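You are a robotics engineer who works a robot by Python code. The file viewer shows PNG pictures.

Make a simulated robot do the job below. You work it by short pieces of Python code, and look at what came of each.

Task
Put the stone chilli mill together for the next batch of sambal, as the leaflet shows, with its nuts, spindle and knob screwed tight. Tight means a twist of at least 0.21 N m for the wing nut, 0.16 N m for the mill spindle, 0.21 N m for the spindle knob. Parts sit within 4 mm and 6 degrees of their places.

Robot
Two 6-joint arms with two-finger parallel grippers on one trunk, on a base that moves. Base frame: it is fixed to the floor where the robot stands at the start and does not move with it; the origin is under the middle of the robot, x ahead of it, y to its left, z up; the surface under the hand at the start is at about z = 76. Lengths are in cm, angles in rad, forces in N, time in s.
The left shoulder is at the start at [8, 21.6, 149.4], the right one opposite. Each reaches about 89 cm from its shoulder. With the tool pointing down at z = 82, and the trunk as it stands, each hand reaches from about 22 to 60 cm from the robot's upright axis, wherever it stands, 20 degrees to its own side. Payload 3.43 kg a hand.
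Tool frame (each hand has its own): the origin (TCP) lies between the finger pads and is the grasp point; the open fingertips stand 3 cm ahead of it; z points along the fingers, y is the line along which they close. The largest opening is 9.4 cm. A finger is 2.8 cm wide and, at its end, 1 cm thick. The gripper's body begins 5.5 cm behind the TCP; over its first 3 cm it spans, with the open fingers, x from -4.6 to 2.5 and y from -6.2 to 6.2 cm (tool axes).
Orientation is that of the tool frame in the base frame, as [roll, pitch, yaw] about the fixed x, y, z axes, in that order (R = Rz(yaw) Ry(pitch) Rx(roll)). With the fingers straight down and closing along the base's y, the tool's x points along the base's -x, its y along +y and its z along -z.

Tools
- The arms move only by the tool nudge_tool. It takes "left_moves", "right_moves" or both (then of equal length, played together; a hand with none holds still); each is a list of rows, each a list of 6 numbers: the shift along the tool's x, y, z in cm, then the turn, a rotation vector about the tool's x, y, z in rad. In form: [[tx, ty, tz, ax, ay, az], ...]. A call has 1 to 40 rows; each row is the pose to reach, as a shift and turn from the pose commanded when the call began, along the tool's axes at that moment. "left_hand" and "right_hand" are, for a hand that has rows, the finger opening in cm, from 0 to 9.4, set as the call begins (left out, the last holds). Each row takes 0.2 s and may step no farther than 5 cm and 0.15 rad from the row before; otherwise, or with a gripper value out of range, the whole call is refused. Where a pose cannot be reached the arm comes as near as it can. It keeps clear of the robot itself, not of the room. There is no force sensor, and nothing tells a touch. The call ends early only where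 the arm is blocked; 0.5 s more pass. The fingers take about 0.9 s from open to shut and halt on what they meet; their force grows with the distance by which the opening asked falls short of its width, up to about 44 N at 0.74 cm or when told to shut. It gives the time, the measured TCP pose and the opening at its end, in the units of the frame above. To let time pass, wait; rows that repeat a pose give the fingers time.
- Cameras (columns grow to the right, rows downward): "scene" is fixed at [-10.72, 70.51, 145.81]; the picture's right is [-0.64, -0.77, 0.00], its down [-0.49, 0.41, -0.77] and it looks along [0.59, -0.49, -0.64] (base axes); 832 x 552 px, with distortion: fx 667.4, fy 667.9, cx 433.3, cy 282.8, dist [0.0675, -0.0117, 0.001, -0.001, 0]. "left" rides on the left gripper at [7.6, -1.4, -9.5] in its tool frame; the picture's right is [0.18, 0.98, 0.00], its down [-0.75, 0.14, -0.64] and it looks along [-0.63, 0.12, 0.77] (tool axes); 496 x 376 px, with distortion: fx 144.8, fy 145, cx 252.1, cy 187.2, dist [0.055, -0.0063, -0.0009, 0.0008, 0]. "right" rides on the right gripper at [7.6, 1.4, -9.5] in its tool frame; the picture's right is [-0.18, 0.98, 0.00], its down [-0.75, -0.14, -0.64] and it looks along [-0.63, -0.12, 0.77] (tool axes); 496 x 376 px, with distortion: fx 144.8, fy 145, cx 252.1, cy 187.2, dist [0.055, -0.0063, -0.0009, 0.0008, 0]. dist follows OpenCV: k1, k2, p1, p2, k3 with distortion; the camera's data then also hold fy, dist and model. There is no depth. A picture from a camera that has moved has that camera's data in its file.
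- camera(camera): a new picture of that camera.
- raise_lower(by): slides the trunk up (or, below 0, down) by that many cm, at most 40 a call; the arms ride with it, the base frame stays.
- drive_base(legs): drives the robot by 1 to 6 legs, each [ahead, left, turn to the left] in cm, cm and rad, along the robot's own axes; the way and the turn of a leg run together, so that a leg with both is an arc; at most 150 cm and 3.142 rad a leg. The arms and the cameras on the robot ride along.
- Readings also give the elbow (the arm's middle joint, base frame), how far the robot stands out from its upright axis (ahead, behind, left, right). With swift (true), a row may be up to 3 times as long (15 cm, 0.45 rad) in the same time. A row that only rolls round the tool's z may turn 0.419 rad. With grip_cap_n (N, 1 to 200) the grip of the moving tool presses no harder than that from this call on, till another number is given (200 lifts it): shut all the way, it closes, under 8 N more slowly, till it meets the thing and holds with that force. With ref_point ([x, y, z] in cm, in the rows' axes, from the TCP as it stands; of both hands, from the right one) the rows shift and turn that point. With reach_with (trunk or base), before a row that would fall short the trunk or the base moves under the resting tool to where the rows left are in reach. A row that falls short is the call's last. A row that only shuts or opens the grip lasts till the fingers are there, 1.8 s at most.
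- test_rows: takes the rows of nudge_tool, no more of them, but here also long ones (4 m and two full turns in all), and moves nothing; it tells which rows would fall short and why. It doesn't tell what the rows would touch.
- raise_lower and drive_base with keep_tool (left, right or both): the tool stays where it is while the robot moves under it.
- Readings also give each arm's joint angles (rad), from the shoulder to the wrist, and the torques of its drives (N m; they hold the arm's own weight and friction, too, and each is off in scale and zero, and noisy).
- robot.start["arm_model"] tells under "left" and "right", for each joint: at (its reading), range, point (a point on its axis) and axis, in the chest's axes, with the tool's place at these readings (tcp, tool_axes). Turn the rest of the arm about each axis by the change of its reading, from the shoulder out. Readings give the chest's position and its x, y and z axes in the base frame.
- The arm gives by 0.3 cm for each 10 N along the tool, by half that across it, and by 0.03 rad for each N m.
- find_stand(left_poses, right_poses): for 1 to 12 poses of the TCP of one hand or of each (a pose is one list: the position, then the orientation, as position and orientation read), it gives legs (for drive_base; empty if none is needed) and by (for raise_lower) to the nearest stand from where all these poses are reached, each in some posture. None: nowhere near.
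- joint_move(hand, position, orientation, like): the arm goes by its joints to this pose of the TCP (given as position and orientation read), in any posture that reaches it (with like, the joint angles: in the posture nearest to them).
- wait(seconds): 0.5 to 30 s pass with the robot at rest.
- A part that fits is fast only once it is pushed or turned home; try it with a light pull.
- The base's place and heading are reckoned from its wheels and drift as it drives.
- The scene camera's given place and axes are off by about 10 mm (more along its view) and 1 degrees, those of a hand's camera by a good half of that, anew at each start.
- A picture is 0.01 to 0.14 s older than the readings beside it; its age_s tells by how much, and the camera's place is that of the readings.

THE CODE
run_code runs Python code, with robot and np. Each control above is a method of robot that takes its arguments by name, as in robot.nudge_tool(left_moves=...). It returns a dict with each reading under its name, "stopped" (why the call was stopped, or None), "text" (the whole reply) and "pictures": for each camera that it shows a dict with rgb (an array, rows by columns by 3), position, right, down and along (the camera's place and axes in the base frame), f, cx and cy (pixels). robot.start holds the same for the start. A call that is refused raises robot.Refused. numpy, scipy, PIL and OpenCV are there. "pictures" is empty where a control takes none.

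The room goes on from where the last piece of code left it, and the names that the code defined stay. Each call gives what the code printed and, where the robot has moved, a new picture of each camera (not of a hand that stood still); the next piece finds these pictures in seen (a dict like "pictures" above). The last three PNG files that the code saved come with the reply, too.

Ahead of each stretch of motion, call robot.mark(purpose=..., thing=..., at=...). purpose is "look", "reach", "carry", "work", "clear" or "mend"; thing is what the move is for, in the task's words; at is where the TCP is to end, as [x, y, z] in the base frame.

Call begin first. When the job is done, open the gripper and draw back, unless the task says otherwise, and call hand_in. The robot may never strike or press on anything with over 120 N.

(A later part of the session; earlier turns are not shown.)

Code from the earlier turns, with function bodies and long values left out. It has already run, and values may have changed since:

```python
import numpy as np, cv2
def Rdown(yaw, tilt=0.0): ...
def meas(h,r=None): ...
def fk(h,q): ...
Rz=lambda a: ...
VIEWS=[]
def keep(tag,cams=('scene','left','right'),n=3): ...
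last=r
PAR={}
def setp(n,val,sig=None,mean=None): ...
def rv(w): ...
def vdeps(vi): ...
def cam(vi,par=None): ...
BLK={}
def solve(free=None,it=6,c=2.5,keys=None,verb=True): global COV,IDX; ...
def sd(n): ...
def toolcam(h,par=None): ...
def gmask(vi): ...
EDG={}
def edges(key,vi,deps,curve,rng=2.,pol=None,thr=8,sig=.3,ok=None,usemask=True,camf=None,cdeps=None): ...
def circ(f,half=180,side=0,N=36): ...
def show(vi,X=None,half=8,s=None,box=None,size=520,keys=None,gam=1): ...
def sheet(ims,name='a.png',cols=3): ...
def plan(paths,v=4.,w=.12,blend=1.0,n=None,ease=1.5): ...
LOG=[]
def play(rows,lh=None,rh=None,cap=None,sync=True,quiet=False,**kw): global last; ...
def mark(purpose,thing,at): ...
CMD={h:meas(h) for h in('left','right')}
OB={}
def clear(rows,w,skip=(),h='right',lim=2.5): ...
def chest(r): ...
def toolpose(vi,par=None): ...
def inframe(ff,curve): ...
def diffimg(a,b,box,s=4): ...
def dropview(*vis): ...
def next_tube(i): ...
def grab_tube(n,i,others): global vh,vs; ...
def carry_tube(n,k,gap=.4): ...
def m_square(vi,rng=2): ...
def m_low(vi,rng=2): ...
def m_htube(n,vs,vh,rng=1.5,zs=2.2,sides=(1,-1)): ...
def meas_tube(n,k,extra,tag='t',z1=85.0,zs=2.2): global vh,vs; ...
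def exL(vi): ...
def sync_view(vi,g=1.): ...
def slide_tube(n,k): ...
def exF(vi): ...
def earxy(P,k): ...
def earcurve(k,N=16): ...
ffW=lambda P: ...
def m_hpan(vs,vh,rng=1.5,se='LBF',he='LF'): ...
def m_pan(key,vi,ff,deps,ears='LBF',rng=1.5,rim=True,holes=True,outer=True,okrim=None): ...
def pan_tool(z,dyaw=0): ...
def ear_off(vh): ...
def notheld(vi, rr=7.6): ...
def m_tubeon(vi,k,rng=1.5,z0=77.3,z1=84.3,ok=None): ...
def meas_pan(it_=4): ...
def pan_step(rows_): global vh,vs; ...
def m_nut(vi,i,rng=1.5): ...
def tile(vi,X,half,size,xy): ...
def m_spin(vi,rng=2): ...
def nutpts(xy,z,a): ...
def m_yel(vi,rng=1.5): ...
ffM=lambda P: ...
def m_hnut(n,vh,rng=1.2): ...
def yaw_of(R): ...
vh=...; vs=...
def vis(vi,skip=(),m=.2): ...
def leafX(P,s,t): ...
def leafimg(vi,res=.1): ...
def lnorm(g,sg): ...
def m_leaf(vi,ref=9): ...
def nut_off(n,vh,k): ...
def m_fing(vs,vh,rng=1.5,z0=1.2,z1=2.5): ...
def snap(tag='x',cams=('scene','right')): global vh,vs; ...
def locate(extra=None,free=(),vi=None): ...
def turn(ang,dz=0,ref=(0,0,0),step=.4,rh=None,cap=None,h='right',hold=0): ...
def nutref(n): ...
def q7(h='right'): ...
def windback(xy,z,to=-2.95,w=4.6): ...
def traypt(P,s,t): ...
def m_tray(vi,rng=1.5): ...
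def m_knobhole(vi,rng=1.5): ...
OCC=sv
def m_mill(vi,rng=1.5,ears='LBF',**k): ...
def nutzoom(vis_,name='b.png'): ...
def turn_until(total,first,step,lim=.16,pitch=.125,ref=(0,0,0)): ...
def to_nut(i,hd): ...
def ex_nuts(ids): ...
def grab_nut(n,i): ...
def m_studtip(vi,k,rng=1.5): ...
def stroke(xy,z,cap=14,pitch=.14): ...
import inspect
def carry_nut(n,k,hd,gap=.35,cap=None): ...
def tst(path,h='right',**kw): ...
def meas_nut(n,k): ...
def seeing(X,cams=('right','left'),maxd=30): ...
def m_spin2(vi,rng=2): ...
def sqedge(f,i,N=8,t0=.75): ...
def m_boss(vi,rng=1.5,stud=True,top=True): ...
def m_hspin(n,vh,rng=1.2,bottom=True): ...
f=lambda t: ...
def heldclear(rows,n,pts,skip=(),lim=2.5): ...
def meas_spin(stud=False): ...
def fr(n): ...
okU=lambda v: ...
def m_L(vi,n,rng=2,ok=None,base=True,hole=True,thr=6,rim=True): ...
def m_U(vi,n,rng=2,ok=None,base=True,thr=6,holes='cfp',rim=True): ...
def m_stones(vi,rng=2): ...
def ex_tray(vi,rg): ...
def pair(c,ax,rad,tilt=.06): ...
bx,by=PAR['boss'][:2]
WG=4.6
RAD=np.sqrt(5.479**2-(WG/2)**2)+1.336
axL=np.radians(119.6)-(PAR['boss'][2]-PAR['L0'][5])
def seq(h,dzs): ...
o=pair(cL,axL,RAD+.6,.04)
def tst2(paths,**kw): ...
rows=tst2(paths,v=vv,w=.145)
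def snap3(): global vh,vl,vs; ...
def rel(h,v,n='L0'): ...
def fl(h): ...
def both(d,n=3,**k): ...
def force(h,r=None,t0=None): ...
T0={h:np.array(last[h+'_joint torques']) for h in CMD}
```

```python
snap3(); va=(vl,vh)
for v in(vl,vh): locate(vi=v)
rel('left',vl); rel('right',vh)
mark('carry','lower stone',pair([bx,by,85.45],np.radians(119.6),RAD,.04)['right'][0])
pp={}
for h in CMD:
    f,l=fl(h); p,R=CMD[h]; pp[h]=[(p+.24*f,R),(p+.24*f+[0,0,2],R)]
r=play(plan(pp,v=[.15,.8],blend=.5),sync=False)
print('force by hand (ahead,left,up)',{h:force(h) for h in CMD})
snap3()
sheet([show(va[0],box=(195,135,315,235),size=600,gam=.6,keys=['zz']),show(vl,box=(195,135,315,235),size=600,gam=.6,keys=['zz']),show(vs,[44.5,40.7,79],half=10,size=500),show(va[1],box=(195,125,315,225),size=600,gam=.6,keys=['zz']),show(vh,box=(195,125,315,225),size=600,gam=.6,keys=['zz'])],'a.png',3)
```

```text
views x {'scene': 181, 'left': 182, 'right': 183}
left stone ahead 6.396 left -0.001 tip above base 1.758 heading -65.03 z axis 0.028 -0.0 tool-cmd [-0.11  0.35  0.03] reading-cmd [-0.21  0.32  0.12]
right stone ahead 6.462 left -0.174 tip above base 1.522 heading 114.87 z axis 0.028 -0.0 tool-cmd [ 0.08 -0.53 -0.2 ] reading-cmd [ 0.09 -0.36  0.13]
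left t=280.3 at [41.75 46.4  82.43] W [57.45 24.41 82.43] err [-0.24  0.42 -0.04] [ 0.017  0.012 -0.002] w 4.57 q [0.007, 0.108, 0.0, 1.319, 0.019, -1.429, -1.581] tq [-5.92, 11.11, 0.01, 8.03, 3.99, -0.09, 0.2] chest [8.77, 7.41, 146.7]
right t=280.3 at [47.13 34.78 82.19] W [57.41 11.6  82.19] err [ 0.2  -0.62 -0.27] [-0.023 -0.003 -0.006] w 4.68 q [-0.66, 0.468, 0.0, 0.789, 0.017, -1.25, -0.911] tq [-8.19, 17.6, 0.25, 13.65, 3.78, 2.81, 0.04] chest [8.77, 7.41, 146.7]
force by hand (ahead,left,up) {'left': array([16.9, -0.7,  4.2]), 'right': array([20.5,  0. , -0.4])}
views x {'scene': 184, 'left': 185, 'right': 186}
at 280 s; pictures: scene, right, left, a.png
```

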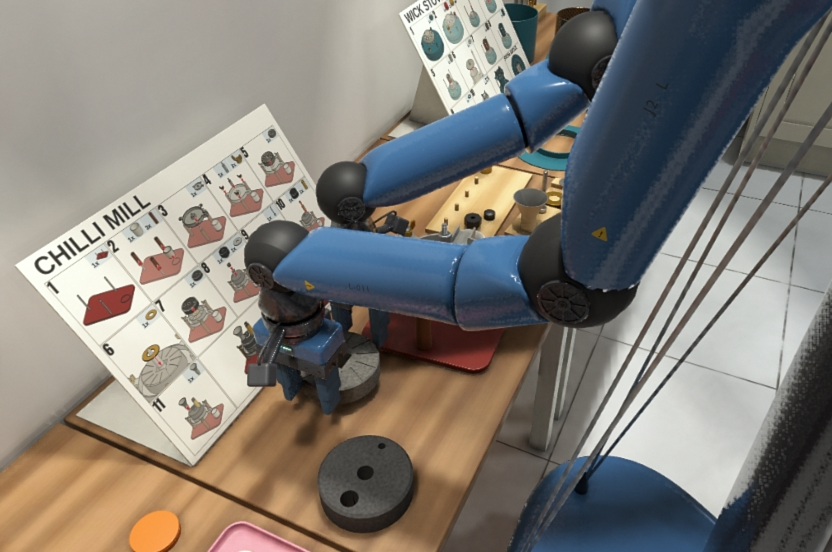

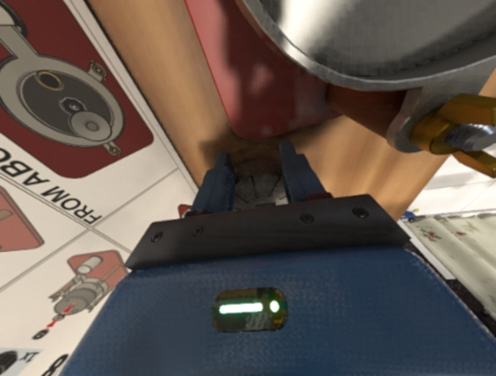

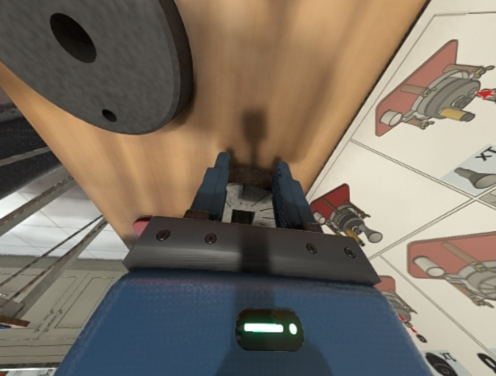

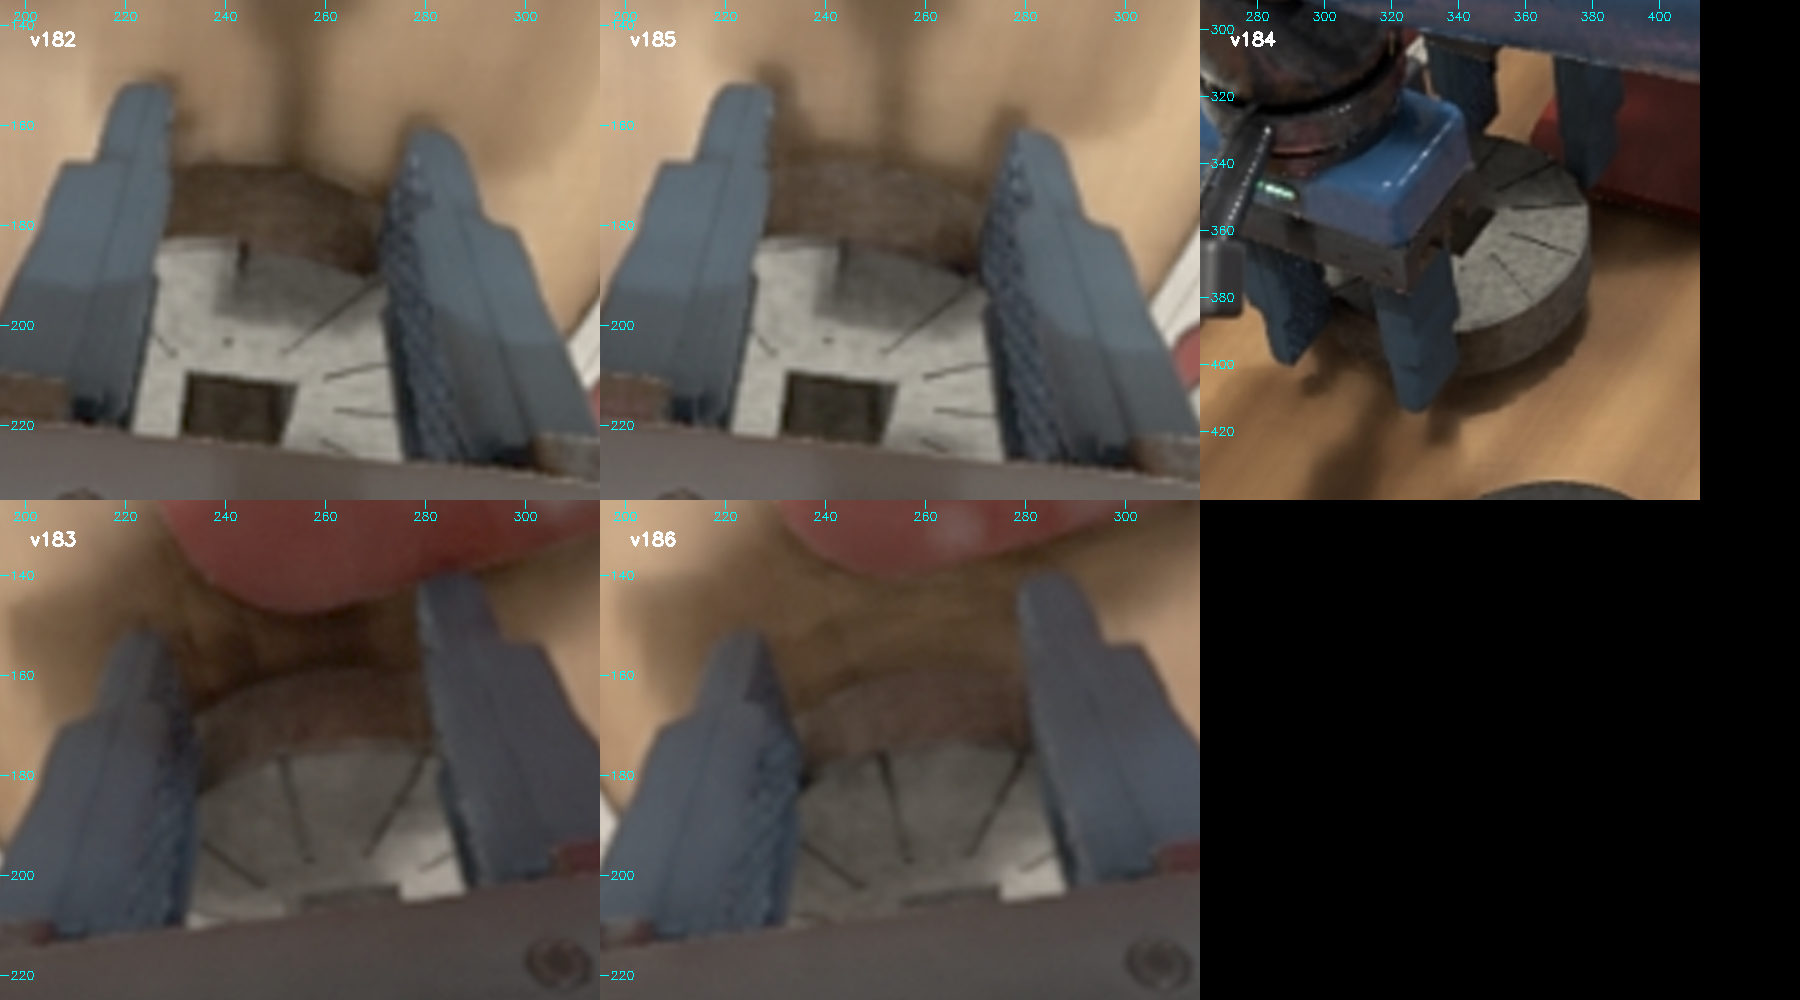

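```python
print([(round(r['clock'],1),r['stopped'],dp.round(2)) for h,c,r,dp,dr in LOG if r['stopped']])
from matplotlib.path import Path as MPath
```

```text
[]
Traceback (most recent call last):
  File "code137", line 2, in <module>
    from matplotlib.path import Path as MPath
ModuleNotFoundError: No module named 'matplotlib'
at 280 s; pictures: none, as the robot has not moved
```

```python
GAP={'left':[(231.5,150),(231,170),(228,187),(224,218),(273.5,224),(269.5,195),(269.5,175),(273,155)],'right':[(231,148),(237,172),(234.5,207),(286,200.5),(281,180),(277.5,155),(276,138)]}
def tightmask(vi):
    p=VIEWS[vi]; m=gmask(vi).copy(); cv2.fillPoly(m,[np.round(np.array(GAP[p['cam']])).astype(np.int32)],0); p['mask']=m
def between(vi):
    poly=np.array(GAP[VIEWS[vi]['cam']],np.float32)
    return lambda X,uv:np.array([cv2.pointPolygonTest(poly,(float(a),float(b)),True)>.3 for a,b in uv])
CT=np.array([-1.336,0,2.95])
def hold_blk(n,g,v):
    h=VIEWS[v]['cam']; k=g+h
    def fn(P):
        p,R=toolpose(v,P); o_,A=fr(n)(P); y=A.T@R[:,1]*(1 if h=='right' else -1)
        return np.r_[(A.T@(p+R@CT-o_)-P[k][:3])/.025,(y[1:]-P[k][3:])/.008]
    BLK['hold',n,v]=(vdeps(v)+[n,k],fn)
def m_heldL(n,v,rg):
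    F=fr(n); ok=between(v); e=lambda k,c,**kw:edges(n+k,v,[n,'LS'],inframe(F,c),rg,ok=ok,usemask=False,thr=4,**kw)
    e('n',circ(lambda P:(0,0,P['LS'][1],P['LS'][0]),35,0,20),pol=(-1,-1,-1))
    for i in range(4): e('h%d'%i,sqedge(lambda P:(0,0,0,P['LS'][2],P['LS'][3]),i),pol=(1,1,1))
for k in [k for k in BLK if k[0]=='e' and k[1].startswith('L0') and k[2] in va]: BLK.pop(k); EDG.pop((k[1],k[2]),None)
OCC.pop('low'); OB.pop('low')
setp('L1',PAR['L0'],[.2,.2,.01,1e-4,1e-4,.02])
setp('gLleft',[0,5.0,1.88,0,0],[.05,.08,.3,.01,.02]); setp('gLright',[0,-4.97,1.88,0,0],[.05,.08,.3,.01,.02])
print(Rdown(axL,0)[:,1]@fr('L0')(PAR)[1])
for it in range(4):
    for v in va: m_heldL('L1',v,2.5 if it<2 else 1.5); hold_blk('L1','gL',v)
    solve(['L1','gLleft','gLright']+['v%d'%v for v in va],verb=it==3)
print(PAR['L1'],PAR['gLleft'],PAR['gLright'],[PAR['v%d'%v] for v in va])
def stone_from_hands(g,poses):
    c={h:poses[h][0]+poses[h][1]@CT for h in poses}; y=c['left']-c['right']; y/=np.linalg.norm(y)
    x=poses['right'][1][:,1]-poses['left'][1][:,1]; x-=y*(x@y); x/=np.linalg.norm(x); A=np.c_[x,y,np.cross(x,y)]
    ys=PAR[g+'left'][:3]-PAR[g+'right'][:3]; ys/=np.linalg.norm(ys); xs=np.r_[1,(PAR[g+'left'][3:]+PAR[g+'right'][3:])/2]; xs-=ys*(xs@ys); xs/=np.linalg.norm(xs)
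    A=A@np.c_[xs,ys,np.cross(xs,ys)].T; o_=(c['left']+c['right'])/2-A@(PAR[g+'left'][:3]+PAR[g+'right'][:3])/2
    t=np.cross([0,0,1],A[:,2]); return np.r_[o_,t[:2],np.arctan2(A[1,0],A[0,0])]
def meas_stone(n,g,mh,new=True,extra=None):
    if new: snap3()
    s0=stone_from_hands(g,{'left':toolpose(vl),'right':toolpose(vh)}); setp(n,s0,[1,1,1,.1,.1,.1])
    OCC['held']=(s0[0],s0[1],5.6,s0[2],s0[2]+3.6)
    for v in(vl,vh): hold_blk(n,g,v)
    for it in range(4):
        rg=2.5 if it<2 else 1.5
        for v in(vl,vh):
            m_leaf(v); m_mill(v,rg); m_stones(v,rg); mh(n,v,rg)
            if extra: extra(v,rg)
        solve([n,g+'left',g+'right','v%d'%vl,'v%d'%vh],verb=False,it=3)
    OCC.pop('held')
    print(n,PAR[n],'sd',sd(n),'views',PAR['v%d'%vl],PAR['v%d'%vh]); print('grip',PAR[g+'left'],PAR[g+'right'],'force',{h:force(h) for h in CMD})
    return PAR[n]
s=meas_stone('L2','gL',m_heldL,new=False)
sheet([show(vl,box=(0,0,496,376),size=800),show(vh,box=(0,0,496,376),size=800),show(vl,box=(195,135,315,235),size=700,gam=.6),show(vh,box=(195,125,315,225),size=700,gam=.6)],'a.png',2)
```

```text
[-1.    -0.001 -0.   ]
rms 0.71 N 84
[44.426 40.701 75.656  0.     0.     0.429] [-0.009  4.989  1.867 -0.004  0.001] [-0.06  -5.179  1.676 -0.003 -0.   ] [array([ 0.   ,  0.001,  0.001,  0.025, -0.053, -0.078]), array([-0.001, -0.001, -0.   ,  0.005, -0.13 , -0.133])]
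L2 [44.852 39.596 78.148  0.147  0.066 -2.71 ] sd [0.029 0.041 0.027 0.006 0.007 0.004] views [ 0.    -0.001 -0.001  0.017 -0.059 -0.087] [-0.    -0.001 -0.001  0.121 -0.092  0.016]
grip [-0.011  4.989  1.865 -0.002  0.002] [-0.052 -5.178  1.674 -0.003  0.001] force {'left': array([16.9, -0.7,  4.2]), 'right': array([20.5,  0. , -0.4])}
at 280 s; pictures: a.png
```

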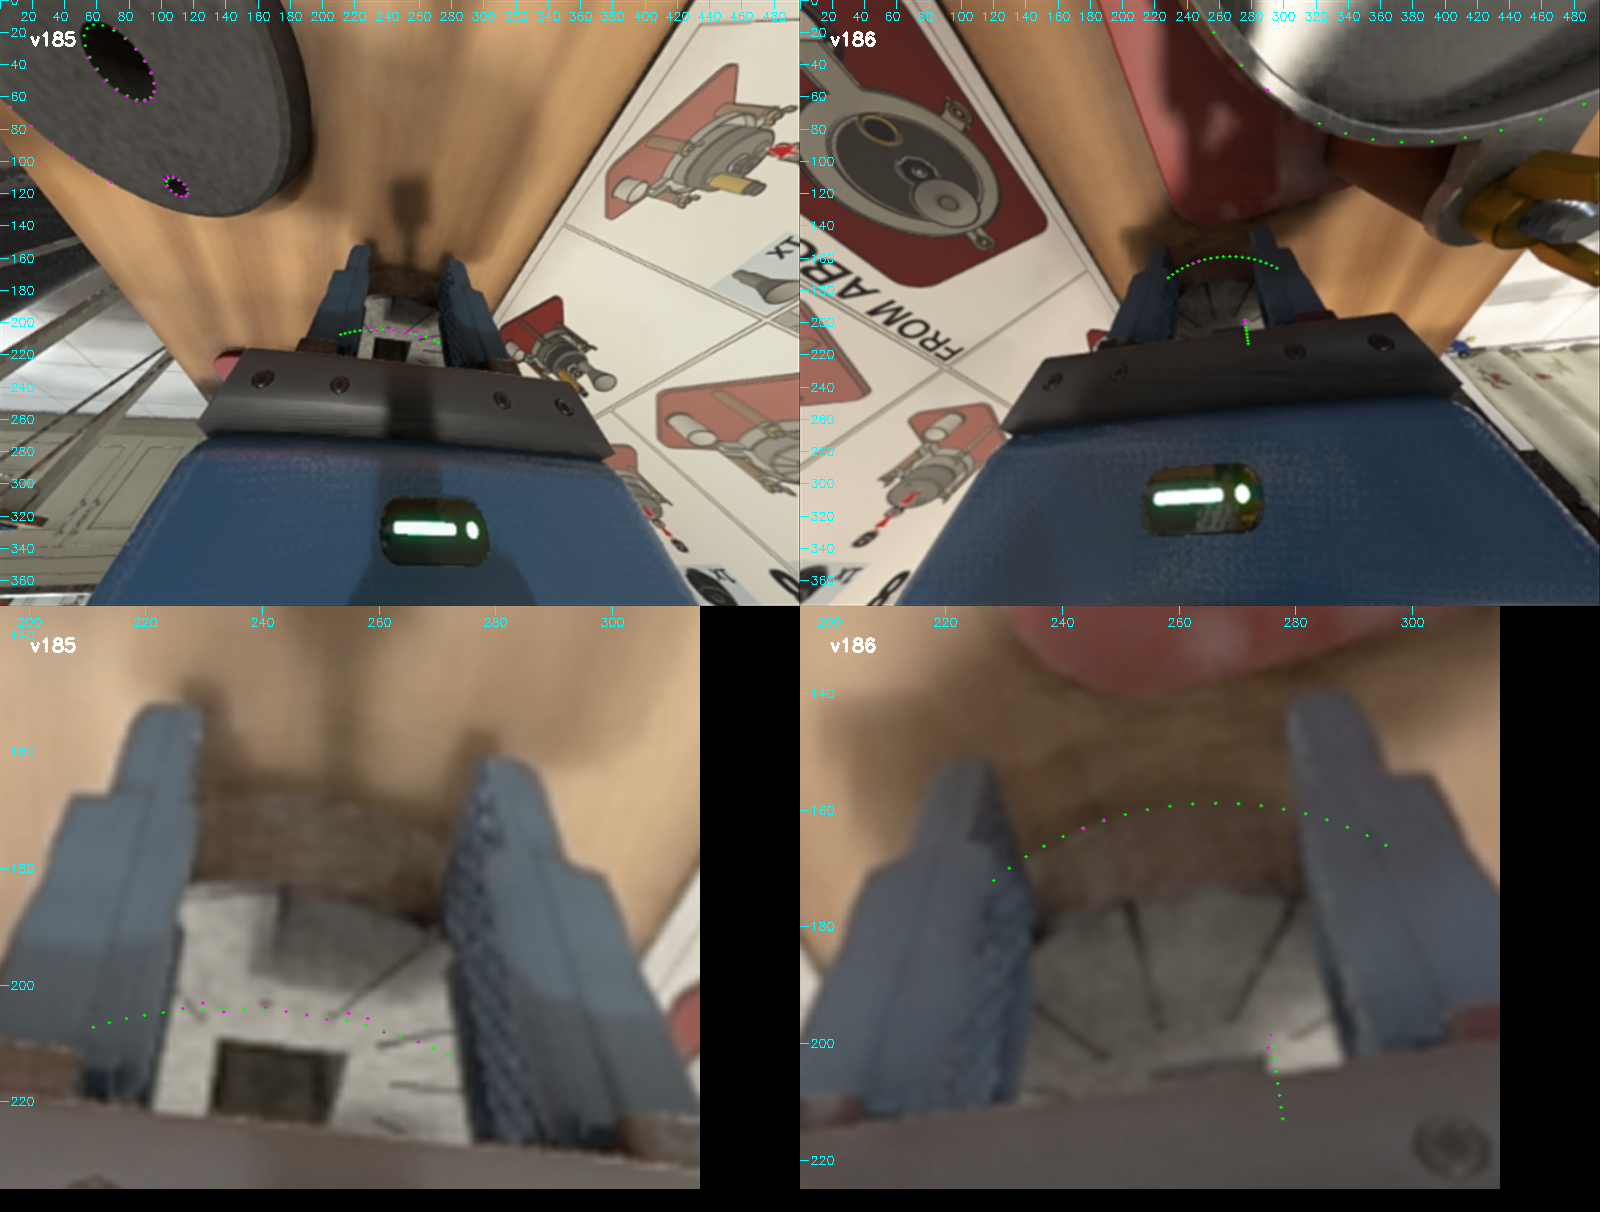

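```python
def hold_blk(n,g,v):
    h=VIEWS[v]['cam']; k=g+h
    def fn(P):
        p,R=toolpose(v,P); o_,A=fr(n)(P); y=A.T@R[:,1]*(-1 if h=='right' else 1)
        return np.r_[(A.T@(p+R@CT-o_)-P[k][:3])/.025,(y[1:]-P[k][3:])/.008]
    BLK['hold',n,v]=(vdeps(v)+[n,k],fn)
def stone_from_hands(g,poses):
    c={h:poses[h][0]+poses[h][1]@CT for h in poses}; y=c['left']-c['right']; y/=np.linalg.norm(y)
    x=poses['left'][1][:,1]-poses['right'][1][:,1]; x-=y*(x@y); x/=np.linalg.norm(x); A=np.c_[x,y,np.cross(x,y)]
    ys=PAR[g+'left'][:3]-PAR[g+'right'][:3]; ys/=np.linalg.norm(ys); xs=np.r_[1,(PAR[g+'left'][3:]+PAR[g+'right'][3:])/2]; xs-=ys*(xs@ys); xs/=np.linalg.norm(xs)
    A=A@np.c_[xs,ys,np.cross(xs,ys)].T; o_=(c['left']+c['right'])/2-A@(PAR[g+'left'][:3]+PAR[g+'right'][:3])/2
    t=np.cross([0,0,1],A[:,2]); return np.r_[o_,t[:2],np.arctan2(A[1,0],A[0,0])]
def dropk(f):
    for k in [k for k in BLK if f(k)]:
        BLK.pop(k)
        if k[0]=='e': EDG.pop((k[1],k[2]),None)
dropk(lambda k:(k[0]=='e' and k[2] in(183,185,186)) or (k[0]=='hold'))
print([k for k in BLK if k[0]=='l' and k[1]>178],[len(BLK[k][1](PAR))//2 for k in BLK if k[0]=='l' and k[1]>178])
for v in(183,186): PAR['v%d'%v][:]=0
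setp('gLleft',[0,4.99,1.88,0,0],[.03,.04,.3,.01,.02]); setp('gLright',[0,-4.98,1.88,0,0],[.03,.04,.3,.01,.02])
for it in range(4):
    for v in va: m_leaf(v); m_heldL('L1',v,2.5 if it<2 else 1.5); hold_blk('L1','gL',v)
    solve(['L1','gLleft','gLright']+['v%d'%v for v in va],verb=it==3)
print(PAR['L1'],PAR['gLleft'],PAR['gLright'],[PAR['v%d'%v] for v in va])
_mill=m_mill
def m_mill(vi,*a,**k):
    if np.linalg.norm(cam(vi)['position']-np.r_[bx,by,85.3])>13: _mill(vi,*a,**k)
s=meas_stone('L2','gL',m_heldL,new=False)
sheet([show(182,box=(195,135,315,235),size=700,gam=.6),show(183,box=(195,125,315,225),size=700,gam=.6),show(vl,box=(195,135,315,235),size=700,gam=.6),show(vh,box=(195,125,315,225),size=700,gam=.6)],'a.png',2)
```

```text
[('l', 185), ('l', 186)] [3, 2]
rms 0.66 N 65
[44.473 40.646 75.647  0.     0.     0.432] [-0.001  5.031  1.902  0.002 -0.   ] [-0.011 -4.982  1.836  0.001  0.   ] [array([ 0.   , -0.   ,  0.   ,  0.034, -0.055, -0.057]), array([ 0.   , -0.   , -0.   ,  0.037,  0.033,  0.009])]
L2 [44.431 40.568 77.361  0.008  0.006  0.434] sd [0.025 0.027 0.026 0.006 0.006 0.004] views [ 0.    -0.001 -0.001  0.022 -0.059 -0.089] [-0.    -0.001 -0.001  0.123 -0.087 -0.009]
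grip [0.001 5.038 1.904 0.001 0.   ] [-0.004 -4.991  1.848 -0.001  0.   ] force {'left': array([16.9, -0.7,  4.2]), 'right': array([20.5,  0. , -0.4])}
at 280 s; pictures: a.png
```

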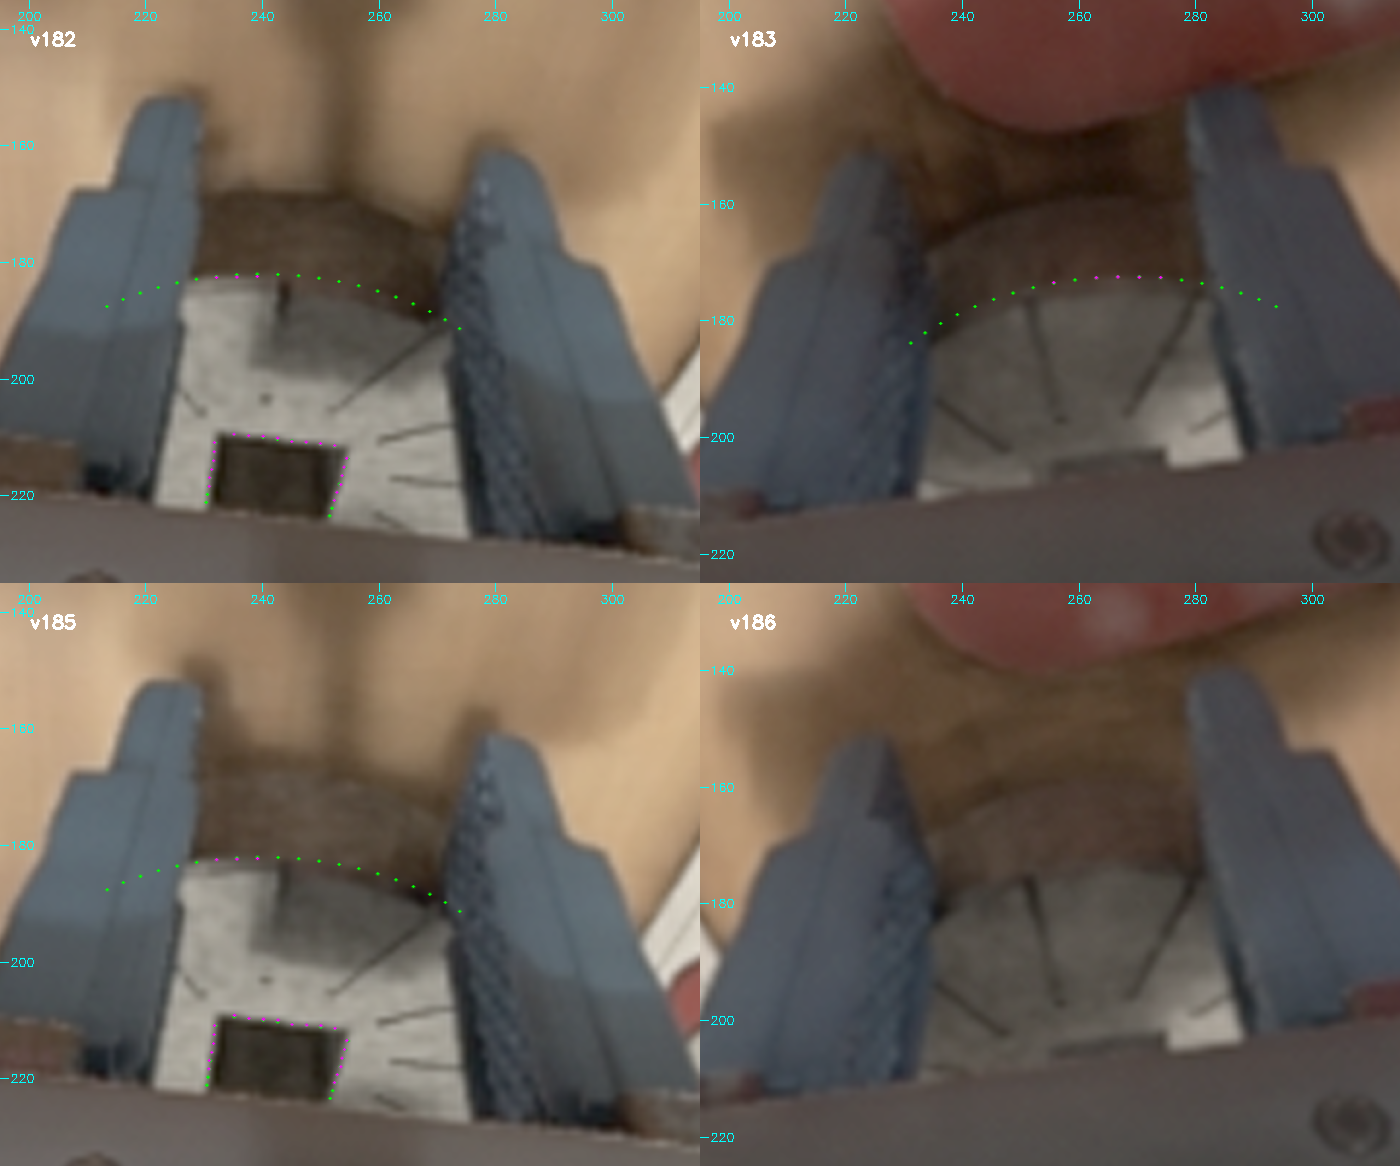

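```python
def rigid(s0,targets,sq=0.):
    """hand paths that move the stone from pose s0 to each target pose (x,y,z,yaw[,level])"""
    pp={h:[] for h in CMD}; A0=rv(np.r_[s0[3:5],0])@Rz(s0[5])
    for t in targets:
        A=rv(np.r_[s0[3:5],0]*(1-(t[4] if len(t)>4 else 0)))@Rz(t[3]); Q=A@A0.T
        for h in CMD:
            p,R=CMD[h]; f,l=fl(h); pp[h].append((np.array(t[:3])+Q@(p+sq*f-s0[:3]),Q@R))
    return pp
def stoneclear(rows,s0,H,skip=(),lim=3):
    best={}
    for i in range(len(rows['left'])):
        c=s0[:3]+(rows['left'][i][0]+rows['right'][i][0]-CMD['left'][0]-CMD['right'][0])/2
        for k,X in OB.items():
            if k in skip: continue
            d=np.hypot(np.maximum(np.hypot(*(X[:,:2]-c[:2]).T)-5.48,0),np.maximum(np.maximum(c[2]-X[:,2],X[:,2]-c[2]-H),0)).min()
            if d<lim and d<best.get(k,(99,))[0]: best[k]=(round(float(d),2),i)
    print('stone clearance',best)
s=PAR['L2'].copy(); B=np.array([bx,by]); yb=PAR['boss'][2]; mix=lambda t:tuple(s[:2]+(B-s[:2])*t)
pp=rigid(s,[(*mix(0),85.5,s[5]),(*mix(.3),92.3,s[5]+.3*(yb-s[5])),(*mix(.55),93,s[5]+.55*(yb-s[5])),(*mix(1),92.7,yb)],sq=.08)
rows=tst2(pp,v=[2.2,2.4,2.4,2.2],w=.1,ease=2.5)
for h in rows: clear(rows[h],WG,h=h,lim=2)
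stoneclear(rows,s,3.04)
```

```text
17 every row is in reach
clearance {}
clearance {}
stone clearance {'spindle': (0.7, 16)}
at 280 s; pictures: scene
```

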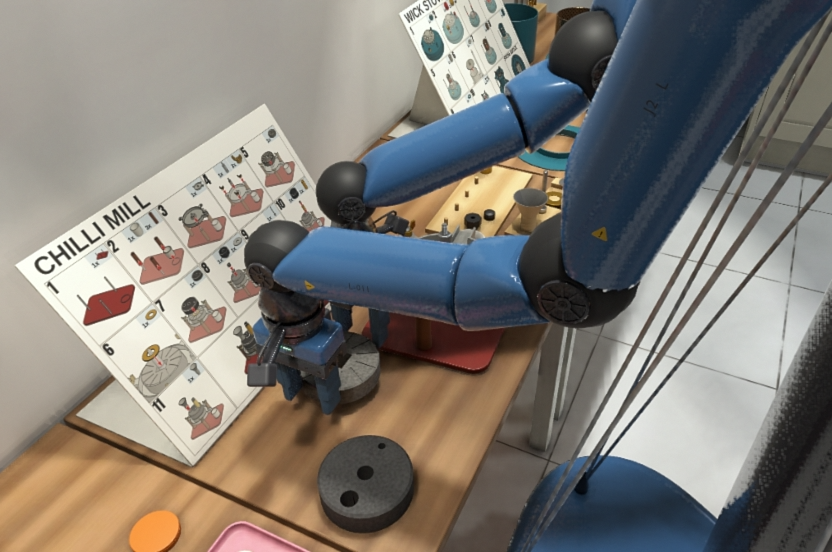

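```python
rows=plan(pp,v=[1.8,1.9,1.9,1.8],w=.1,ease=3)
r=play(rows,sync=False)
s=meas_stone('L3','gL',m_heldL)
print('off boss',s[:2]-B,'yaw',s[5]-yb)
sheet([show(vl,box=(0,0,496,376),size=900),show(vh,box=(0,0,496,376),size=900),show(vl,box=(195,135,315,235),size=700,gam=.6),show(vh,box=(195,125,315,225),size=700,gam=.6)],'a.png',2)
```

```text
left t=284.8 at [42.94 26.24 97.62] W [50.01  5.63 97.62] err [-0.31  0.71 -0.19] [0.019 0.021 0.003] w 4.63 q [-0.539, 0.042, 0.0, 1.881, 0.016, -1.922, -0.937] tq [-5.34, 16.08, -0.02, 9.15, 3.57, 2.7, 0.12] chest [8.6, 7.33, 146.67]
right t=284.8 at [49.25 15.04 97.68] W [50.99 -7.18 97.68] err [ 0.29 -0.49 -0.11] [-0.02  -0.003 -0.002] w 4.69 q [-0.33, -0.021, 0.0, 1.953, 0.023, -1.932, -1.309] tq [-8.6, 8.73, 0.24, 11.16, 5.26, 1.17, 0.06] chest [8.6, 7.33, 146.67]
views x {'scene': 187, 'left': 188, 'right': 189}
L3 [46.127 20.577 92.71  -0.012  0.003  0.517] sd [0.025 0.023 0.022 0.006 0.006 0.004] views [-0.001  0.001  0.001  0.1   -0.084 -0.218] [-0.001 -0.     0.002  0.073  0.053 -0.087]
grip [-0.002  5.03   1.915  0.003  0.001] [-0.01  -4.983  1.86  -0.001  0.002] force {'left': array([19.5, -0.6,  1.3]), 'right': array([23.9,  1.7,  1.7])}
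off boss [0.035 0.165] yaw 0.0017940354268698444
at 285 s; pictures: scene, right, left, a.png
```

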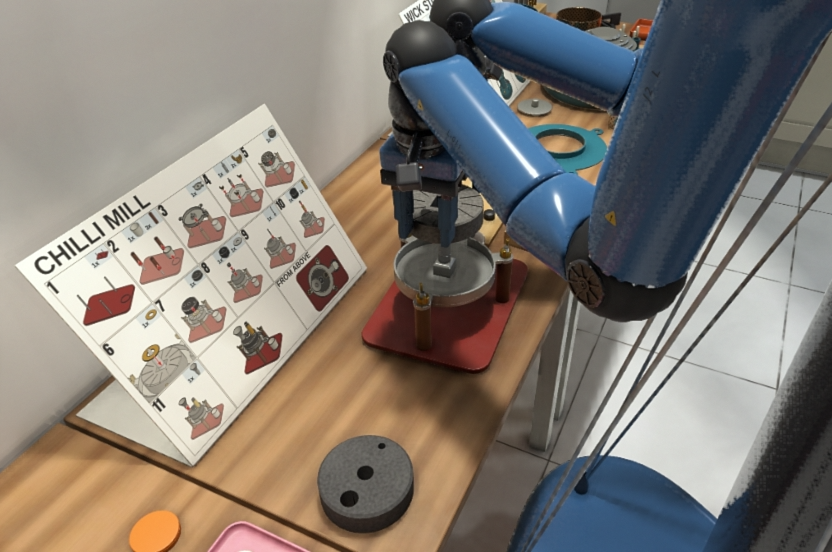

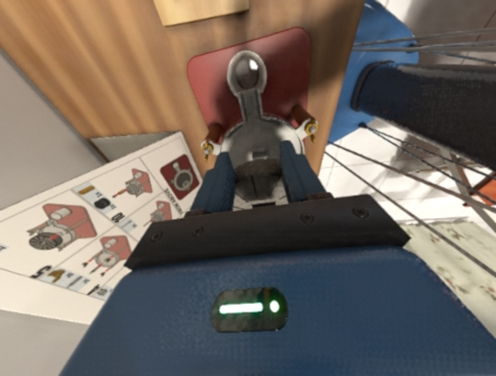

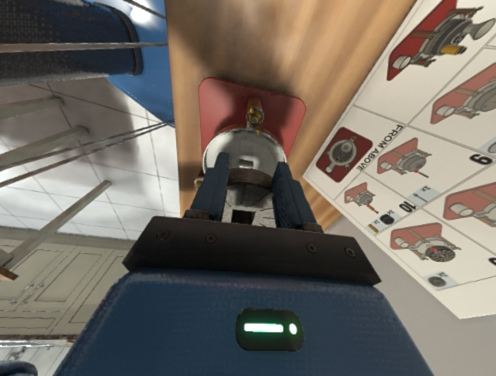

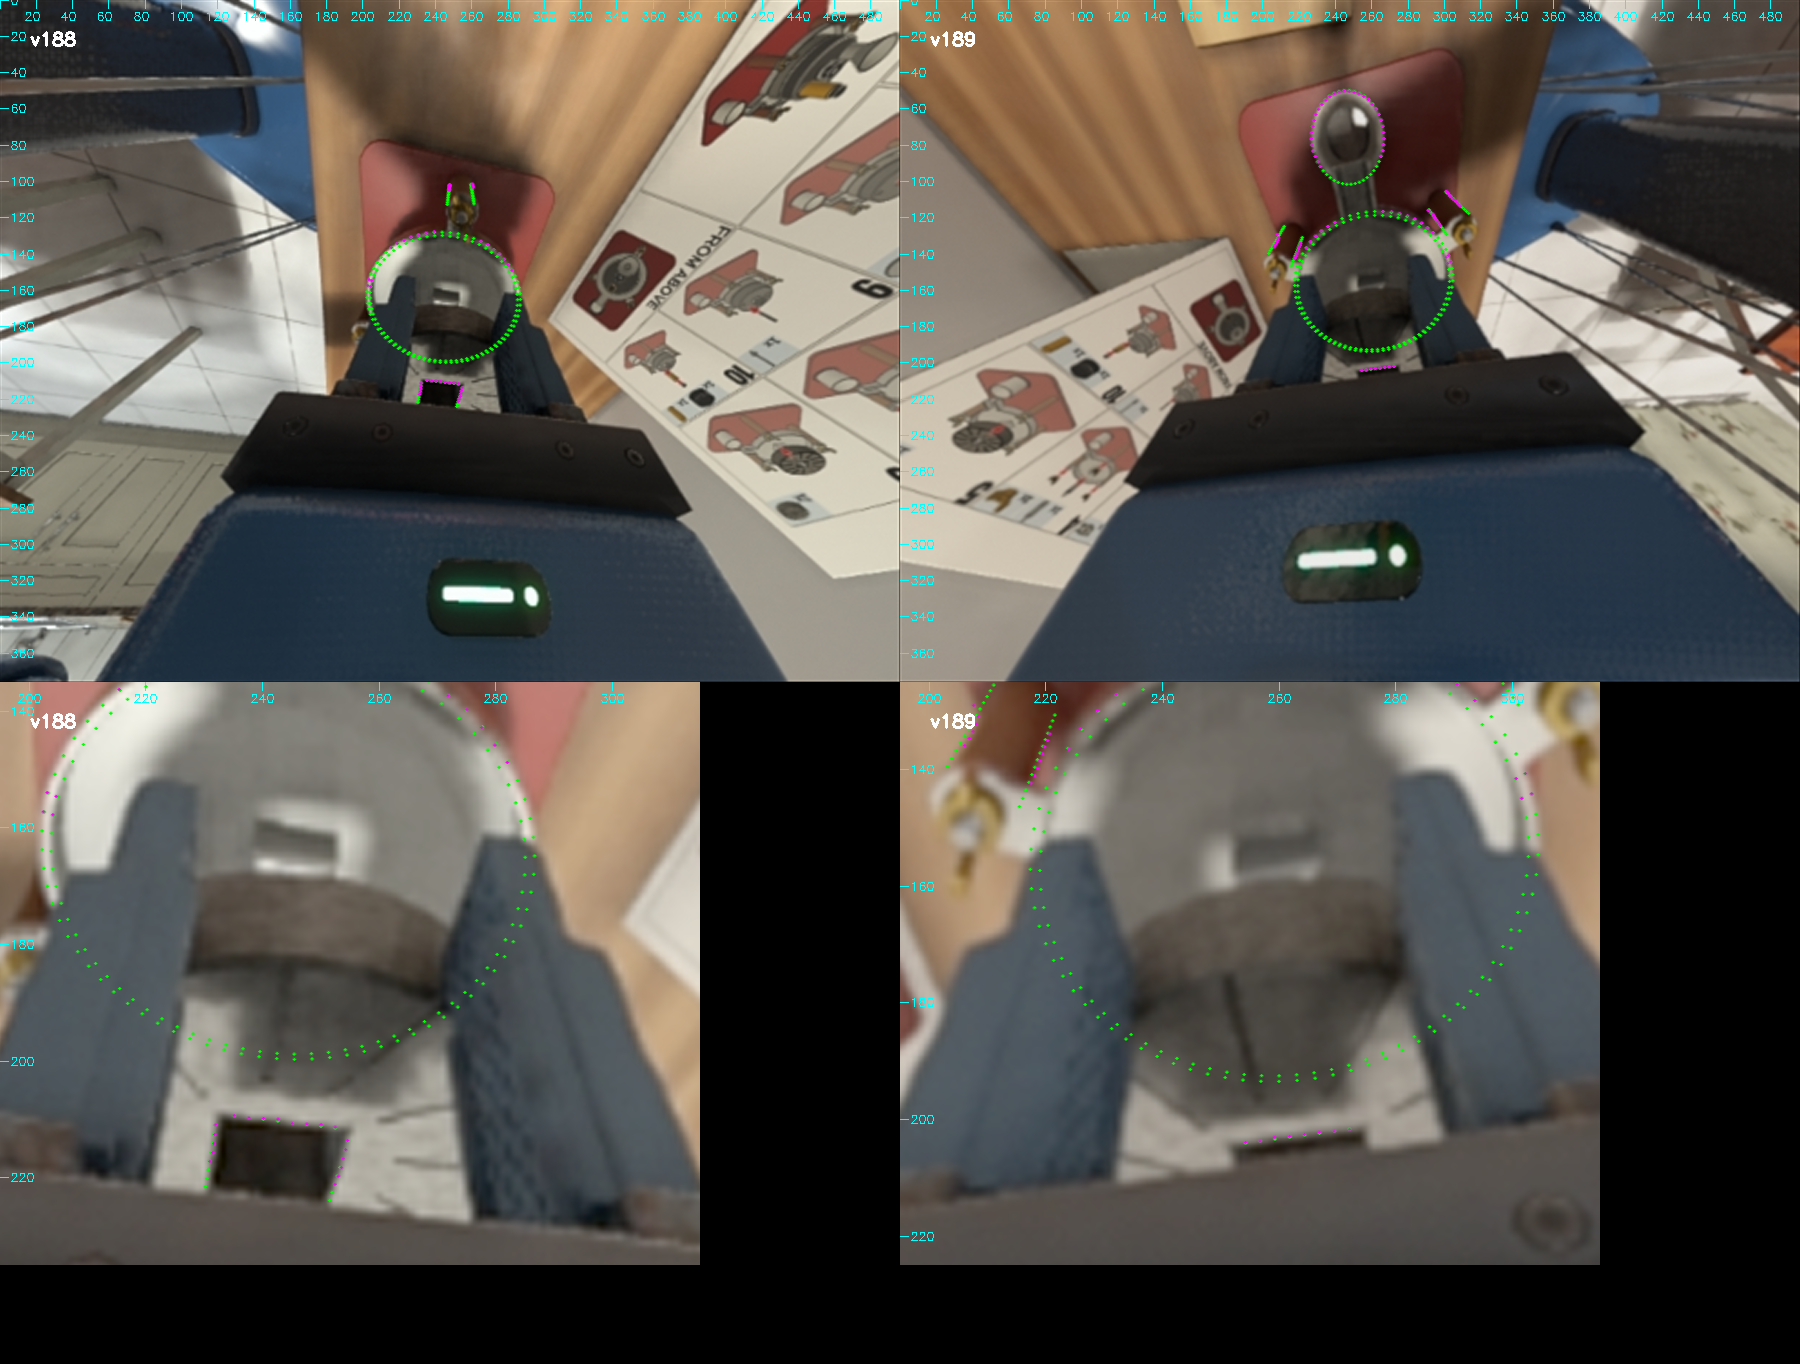

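```python
s=PAR['L3'].copy()
pp=rigid(s,[(*B,91.7,yb,.7),(*B,86.1,yb,.7)])
rows=plan(pp,v=[.8,1.4],w=.1,ease=2)
for h in rows: clear(rows[h],WG,h=h,lim=2)
r=play(rows,sync=False)
s=meas_stone('L4','gL',m_heldL)
print('off boss',s[:2]-B,'yaw',s[5]-yb)
sheet([show(vl,box=(150,60,350,240),size=800,gam=.7),show(vh,box=(160,50,360,230),size=800,gam=.7),show(vs,[bx,by,87],half=12,size=700)],'a.png',2)
```

```text
clearance {}
clearance {}
left t=286.7 at [42.73 25.77 90.94] W [49.62  5.3  90.94] err [-0.49  0.44 -0.29] [0.02  0.021 0.007] w 4.63 q [-0.553, 0.014, 0.0, 1.702, 0.005, -1.712, -0.929] tq [-6.35, 14.99, 0.01, 10.28, 4.41, 2.43, -0.12] chest [8.59, 7.32, 146.67]
right t=286.7 at [49.02 14.79 90.85] W [50.68 -7.31 90.85] err [ 0.12 -0.53 -0.3 ] [-0.028 -0.008  0.001] w 4.7 q [-0.332, -0.056, 0.0, 1.777, 0.016, -1.712, -1.314] tq [-9.08, 10.43, 0.28, 12.37, 5.74, 2.3, 0.27] chest [8.59, 7.32, 146.67]
views x {'scene': 190, 'left': 191, 'right': 192}
L4 [46.013 20.357 86.03   0.001  0.003  0.521] sd [0.024 0.023 0.024 0.006 0.006 0.004] views [-0.001  0.001  0.002 -0.028 -0.034  0.013] [-0.001 -0.     0.     0.07   0.138  0.04 ]
grip [-0.005  5.023  1.926  0.003  0.001] [-0.012 -4.986  1.865 -0.002  0.003] force {'left': array([20.9, -3.5,  1.7]), 'right': array([25.9, -2.6,  0.3])}
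off boss [-0.08  -0.054] yaw 0.005781451665753057
at 287 s; pictures: scene, right, left, a.png
```

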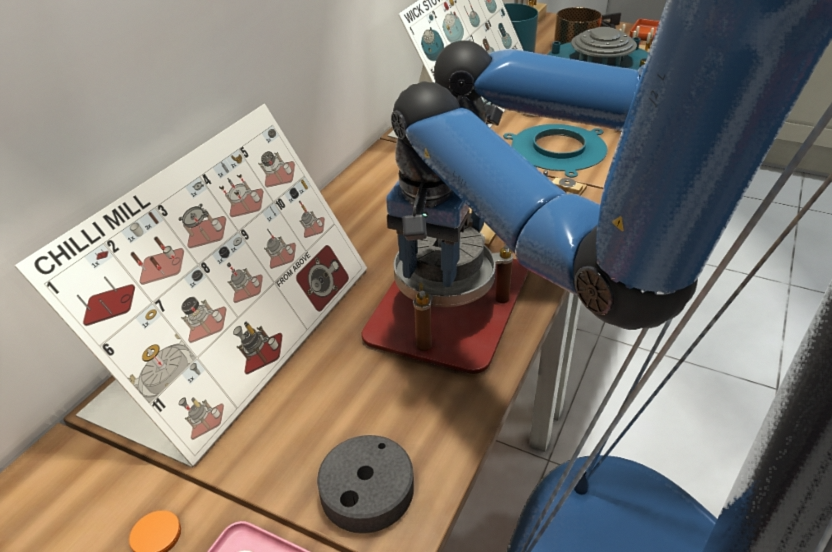

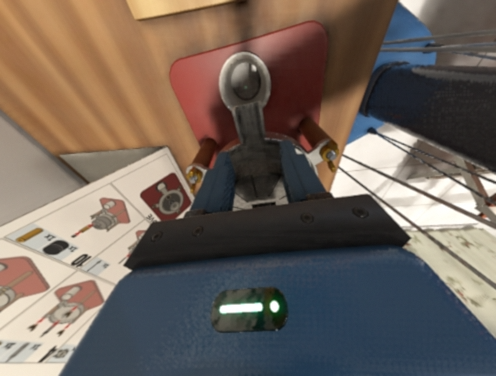

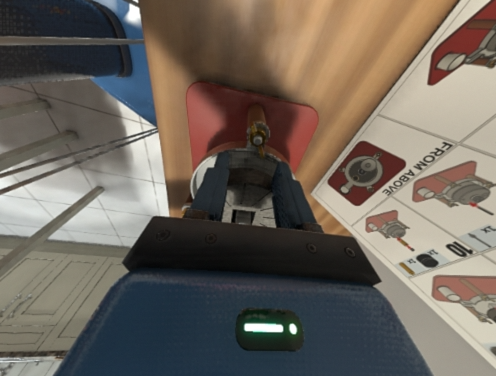

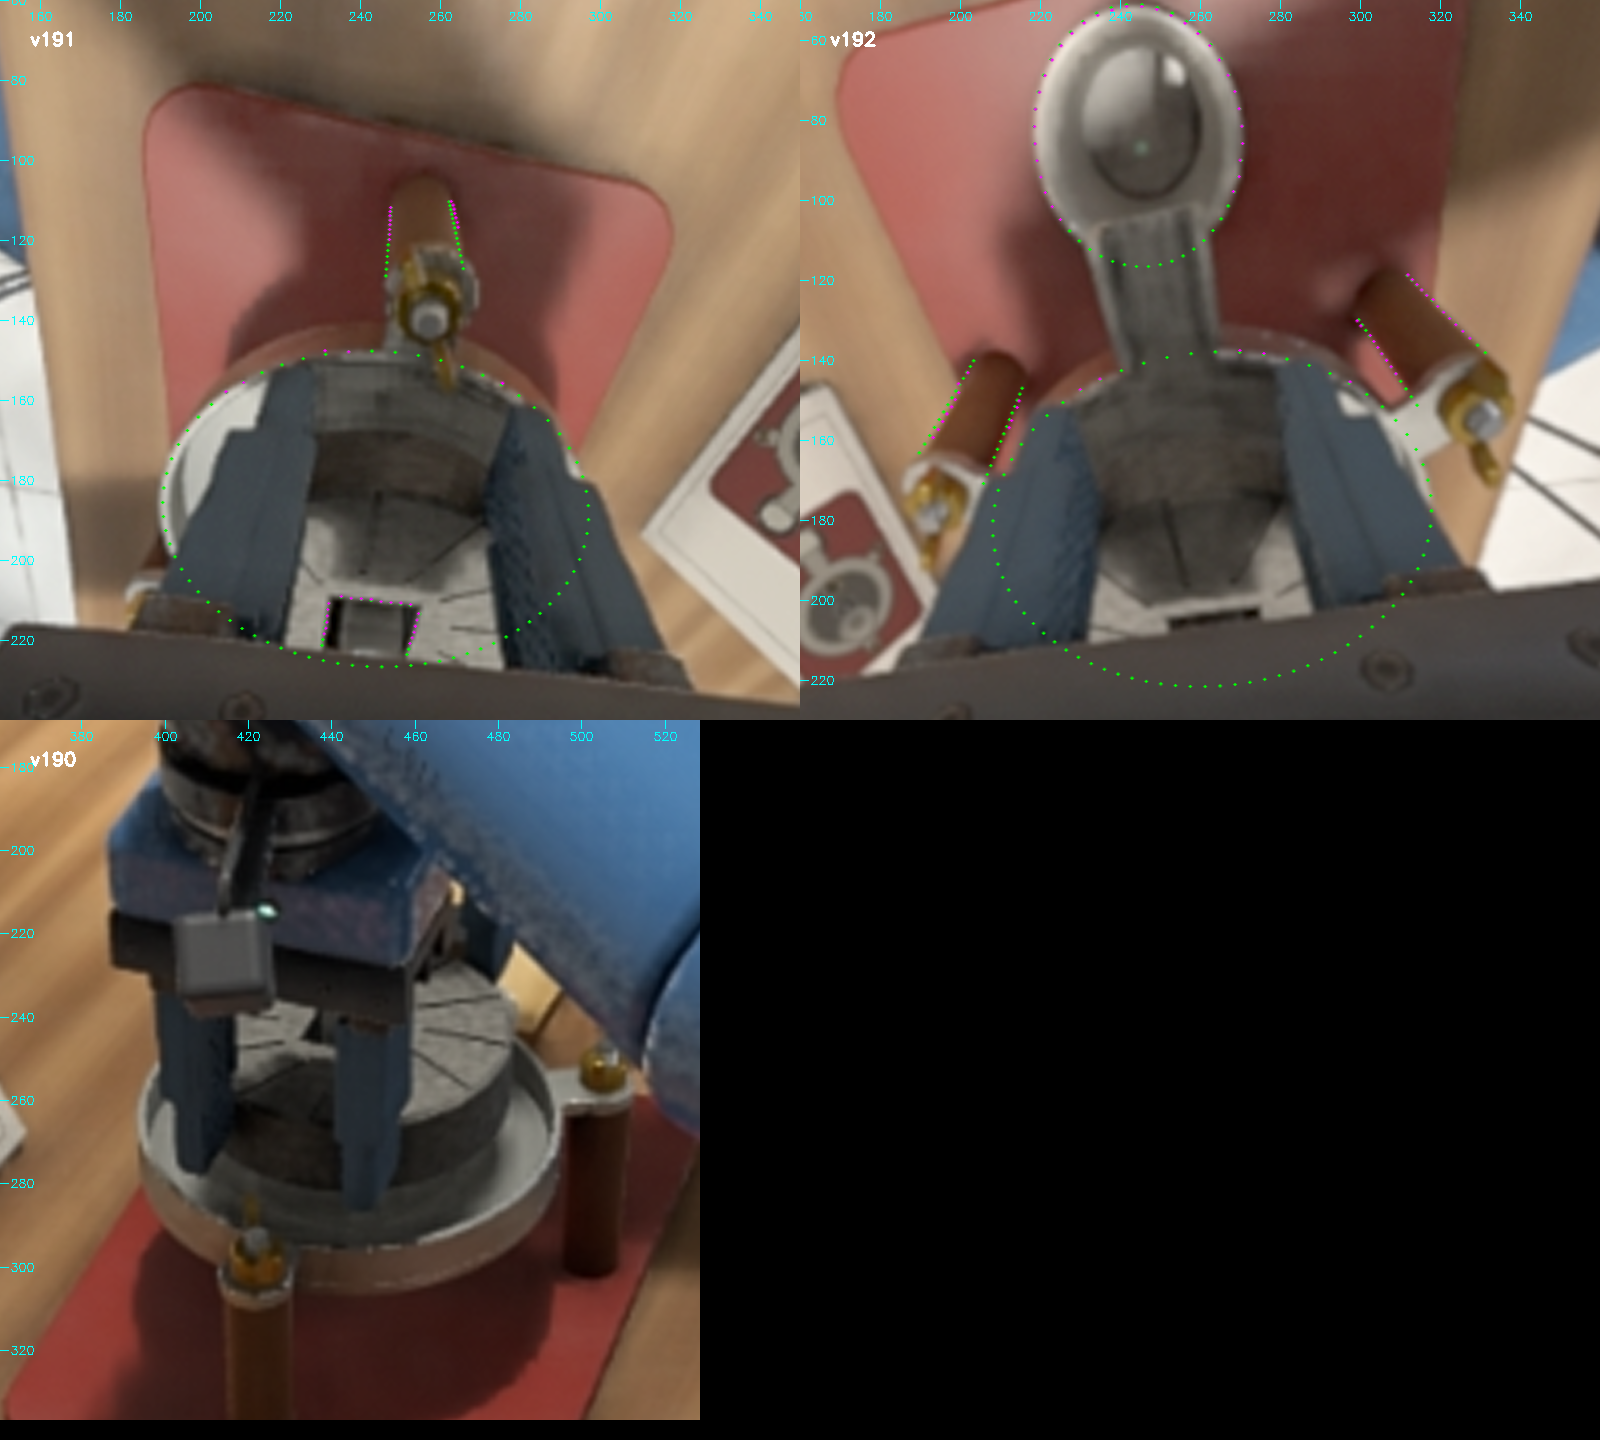

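```python
s=PAR['L4'].copy()
pp=rigid(s,[(*(B-[.01,.01]),85.6,yb),(*(B-[.01,.01]),83.7,yb)])
r=play(plan(pp,v=[.35,.5],w=.1,ease=1.5),sync=False)
s=meas_stone('L5','gL',m_heldL)
print('off boss',s[:2]-B,'yaw',s[5]-yb)
sheet([show(vl,box=(150,60,350,240),size=700,gam=.7),show(vs,[bx,by,87],half=12,size=700)],'a.png',2)
```

```text
left t=288.4 at [42.86 25.95 88.89] W [49.81  5.41 88.89] err [-0.45  0.56 -0.01] [0.021 0.02  0.005] w 4.63 q [-0.552, 0.016, 0.0, 1.634, 0.003, -1.646, -0.939] tq [-6.44, 16.91, -0.01, 10.43, 4.28, 2.64, 0.1] chest [8.67, 7.25, 146.76]
right t=288.4 at [49.07 14.92 88.68] W [50.78 -7.22 88.68] err [ 0.12 -0.43 -0.14] [-0.023 -0.007 -0.006] w 4.7 q [-0.328, -0.058, 0.0, 1.707, 0.023, -1.639, -1.309] tq [-9.11, 8.74, 0.21, 10.04, 5.55, 1.45, 0.22] chest [8.67, 7.25, 146.76]
views x {'scene': 193, 'left': 194, 'right': 195}
L5 [46.031 20.419 83.808  0.015  0.009  0.514] sd [0.024 0.022 0.023 0.004 0.005 0.004] views [-0.001 -0.     0.001  0.12  -0.09  -0.085] [-0.001 -0.     0.001  0.095 -0.029 -0.066]
grip [-0.006  5.024  1.934  0.003  0.001] [-0.012 -4.984  1.875 -0.003  0.003] force {'left': array([21.1, -2.2,  2.1]), 'right': array([24.4,  0.5, -3.2])}
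off boss [-0.062  0.007] yaw -0.0019364457728285878
at 288 s; pictures: scene, right, left, a.png
```

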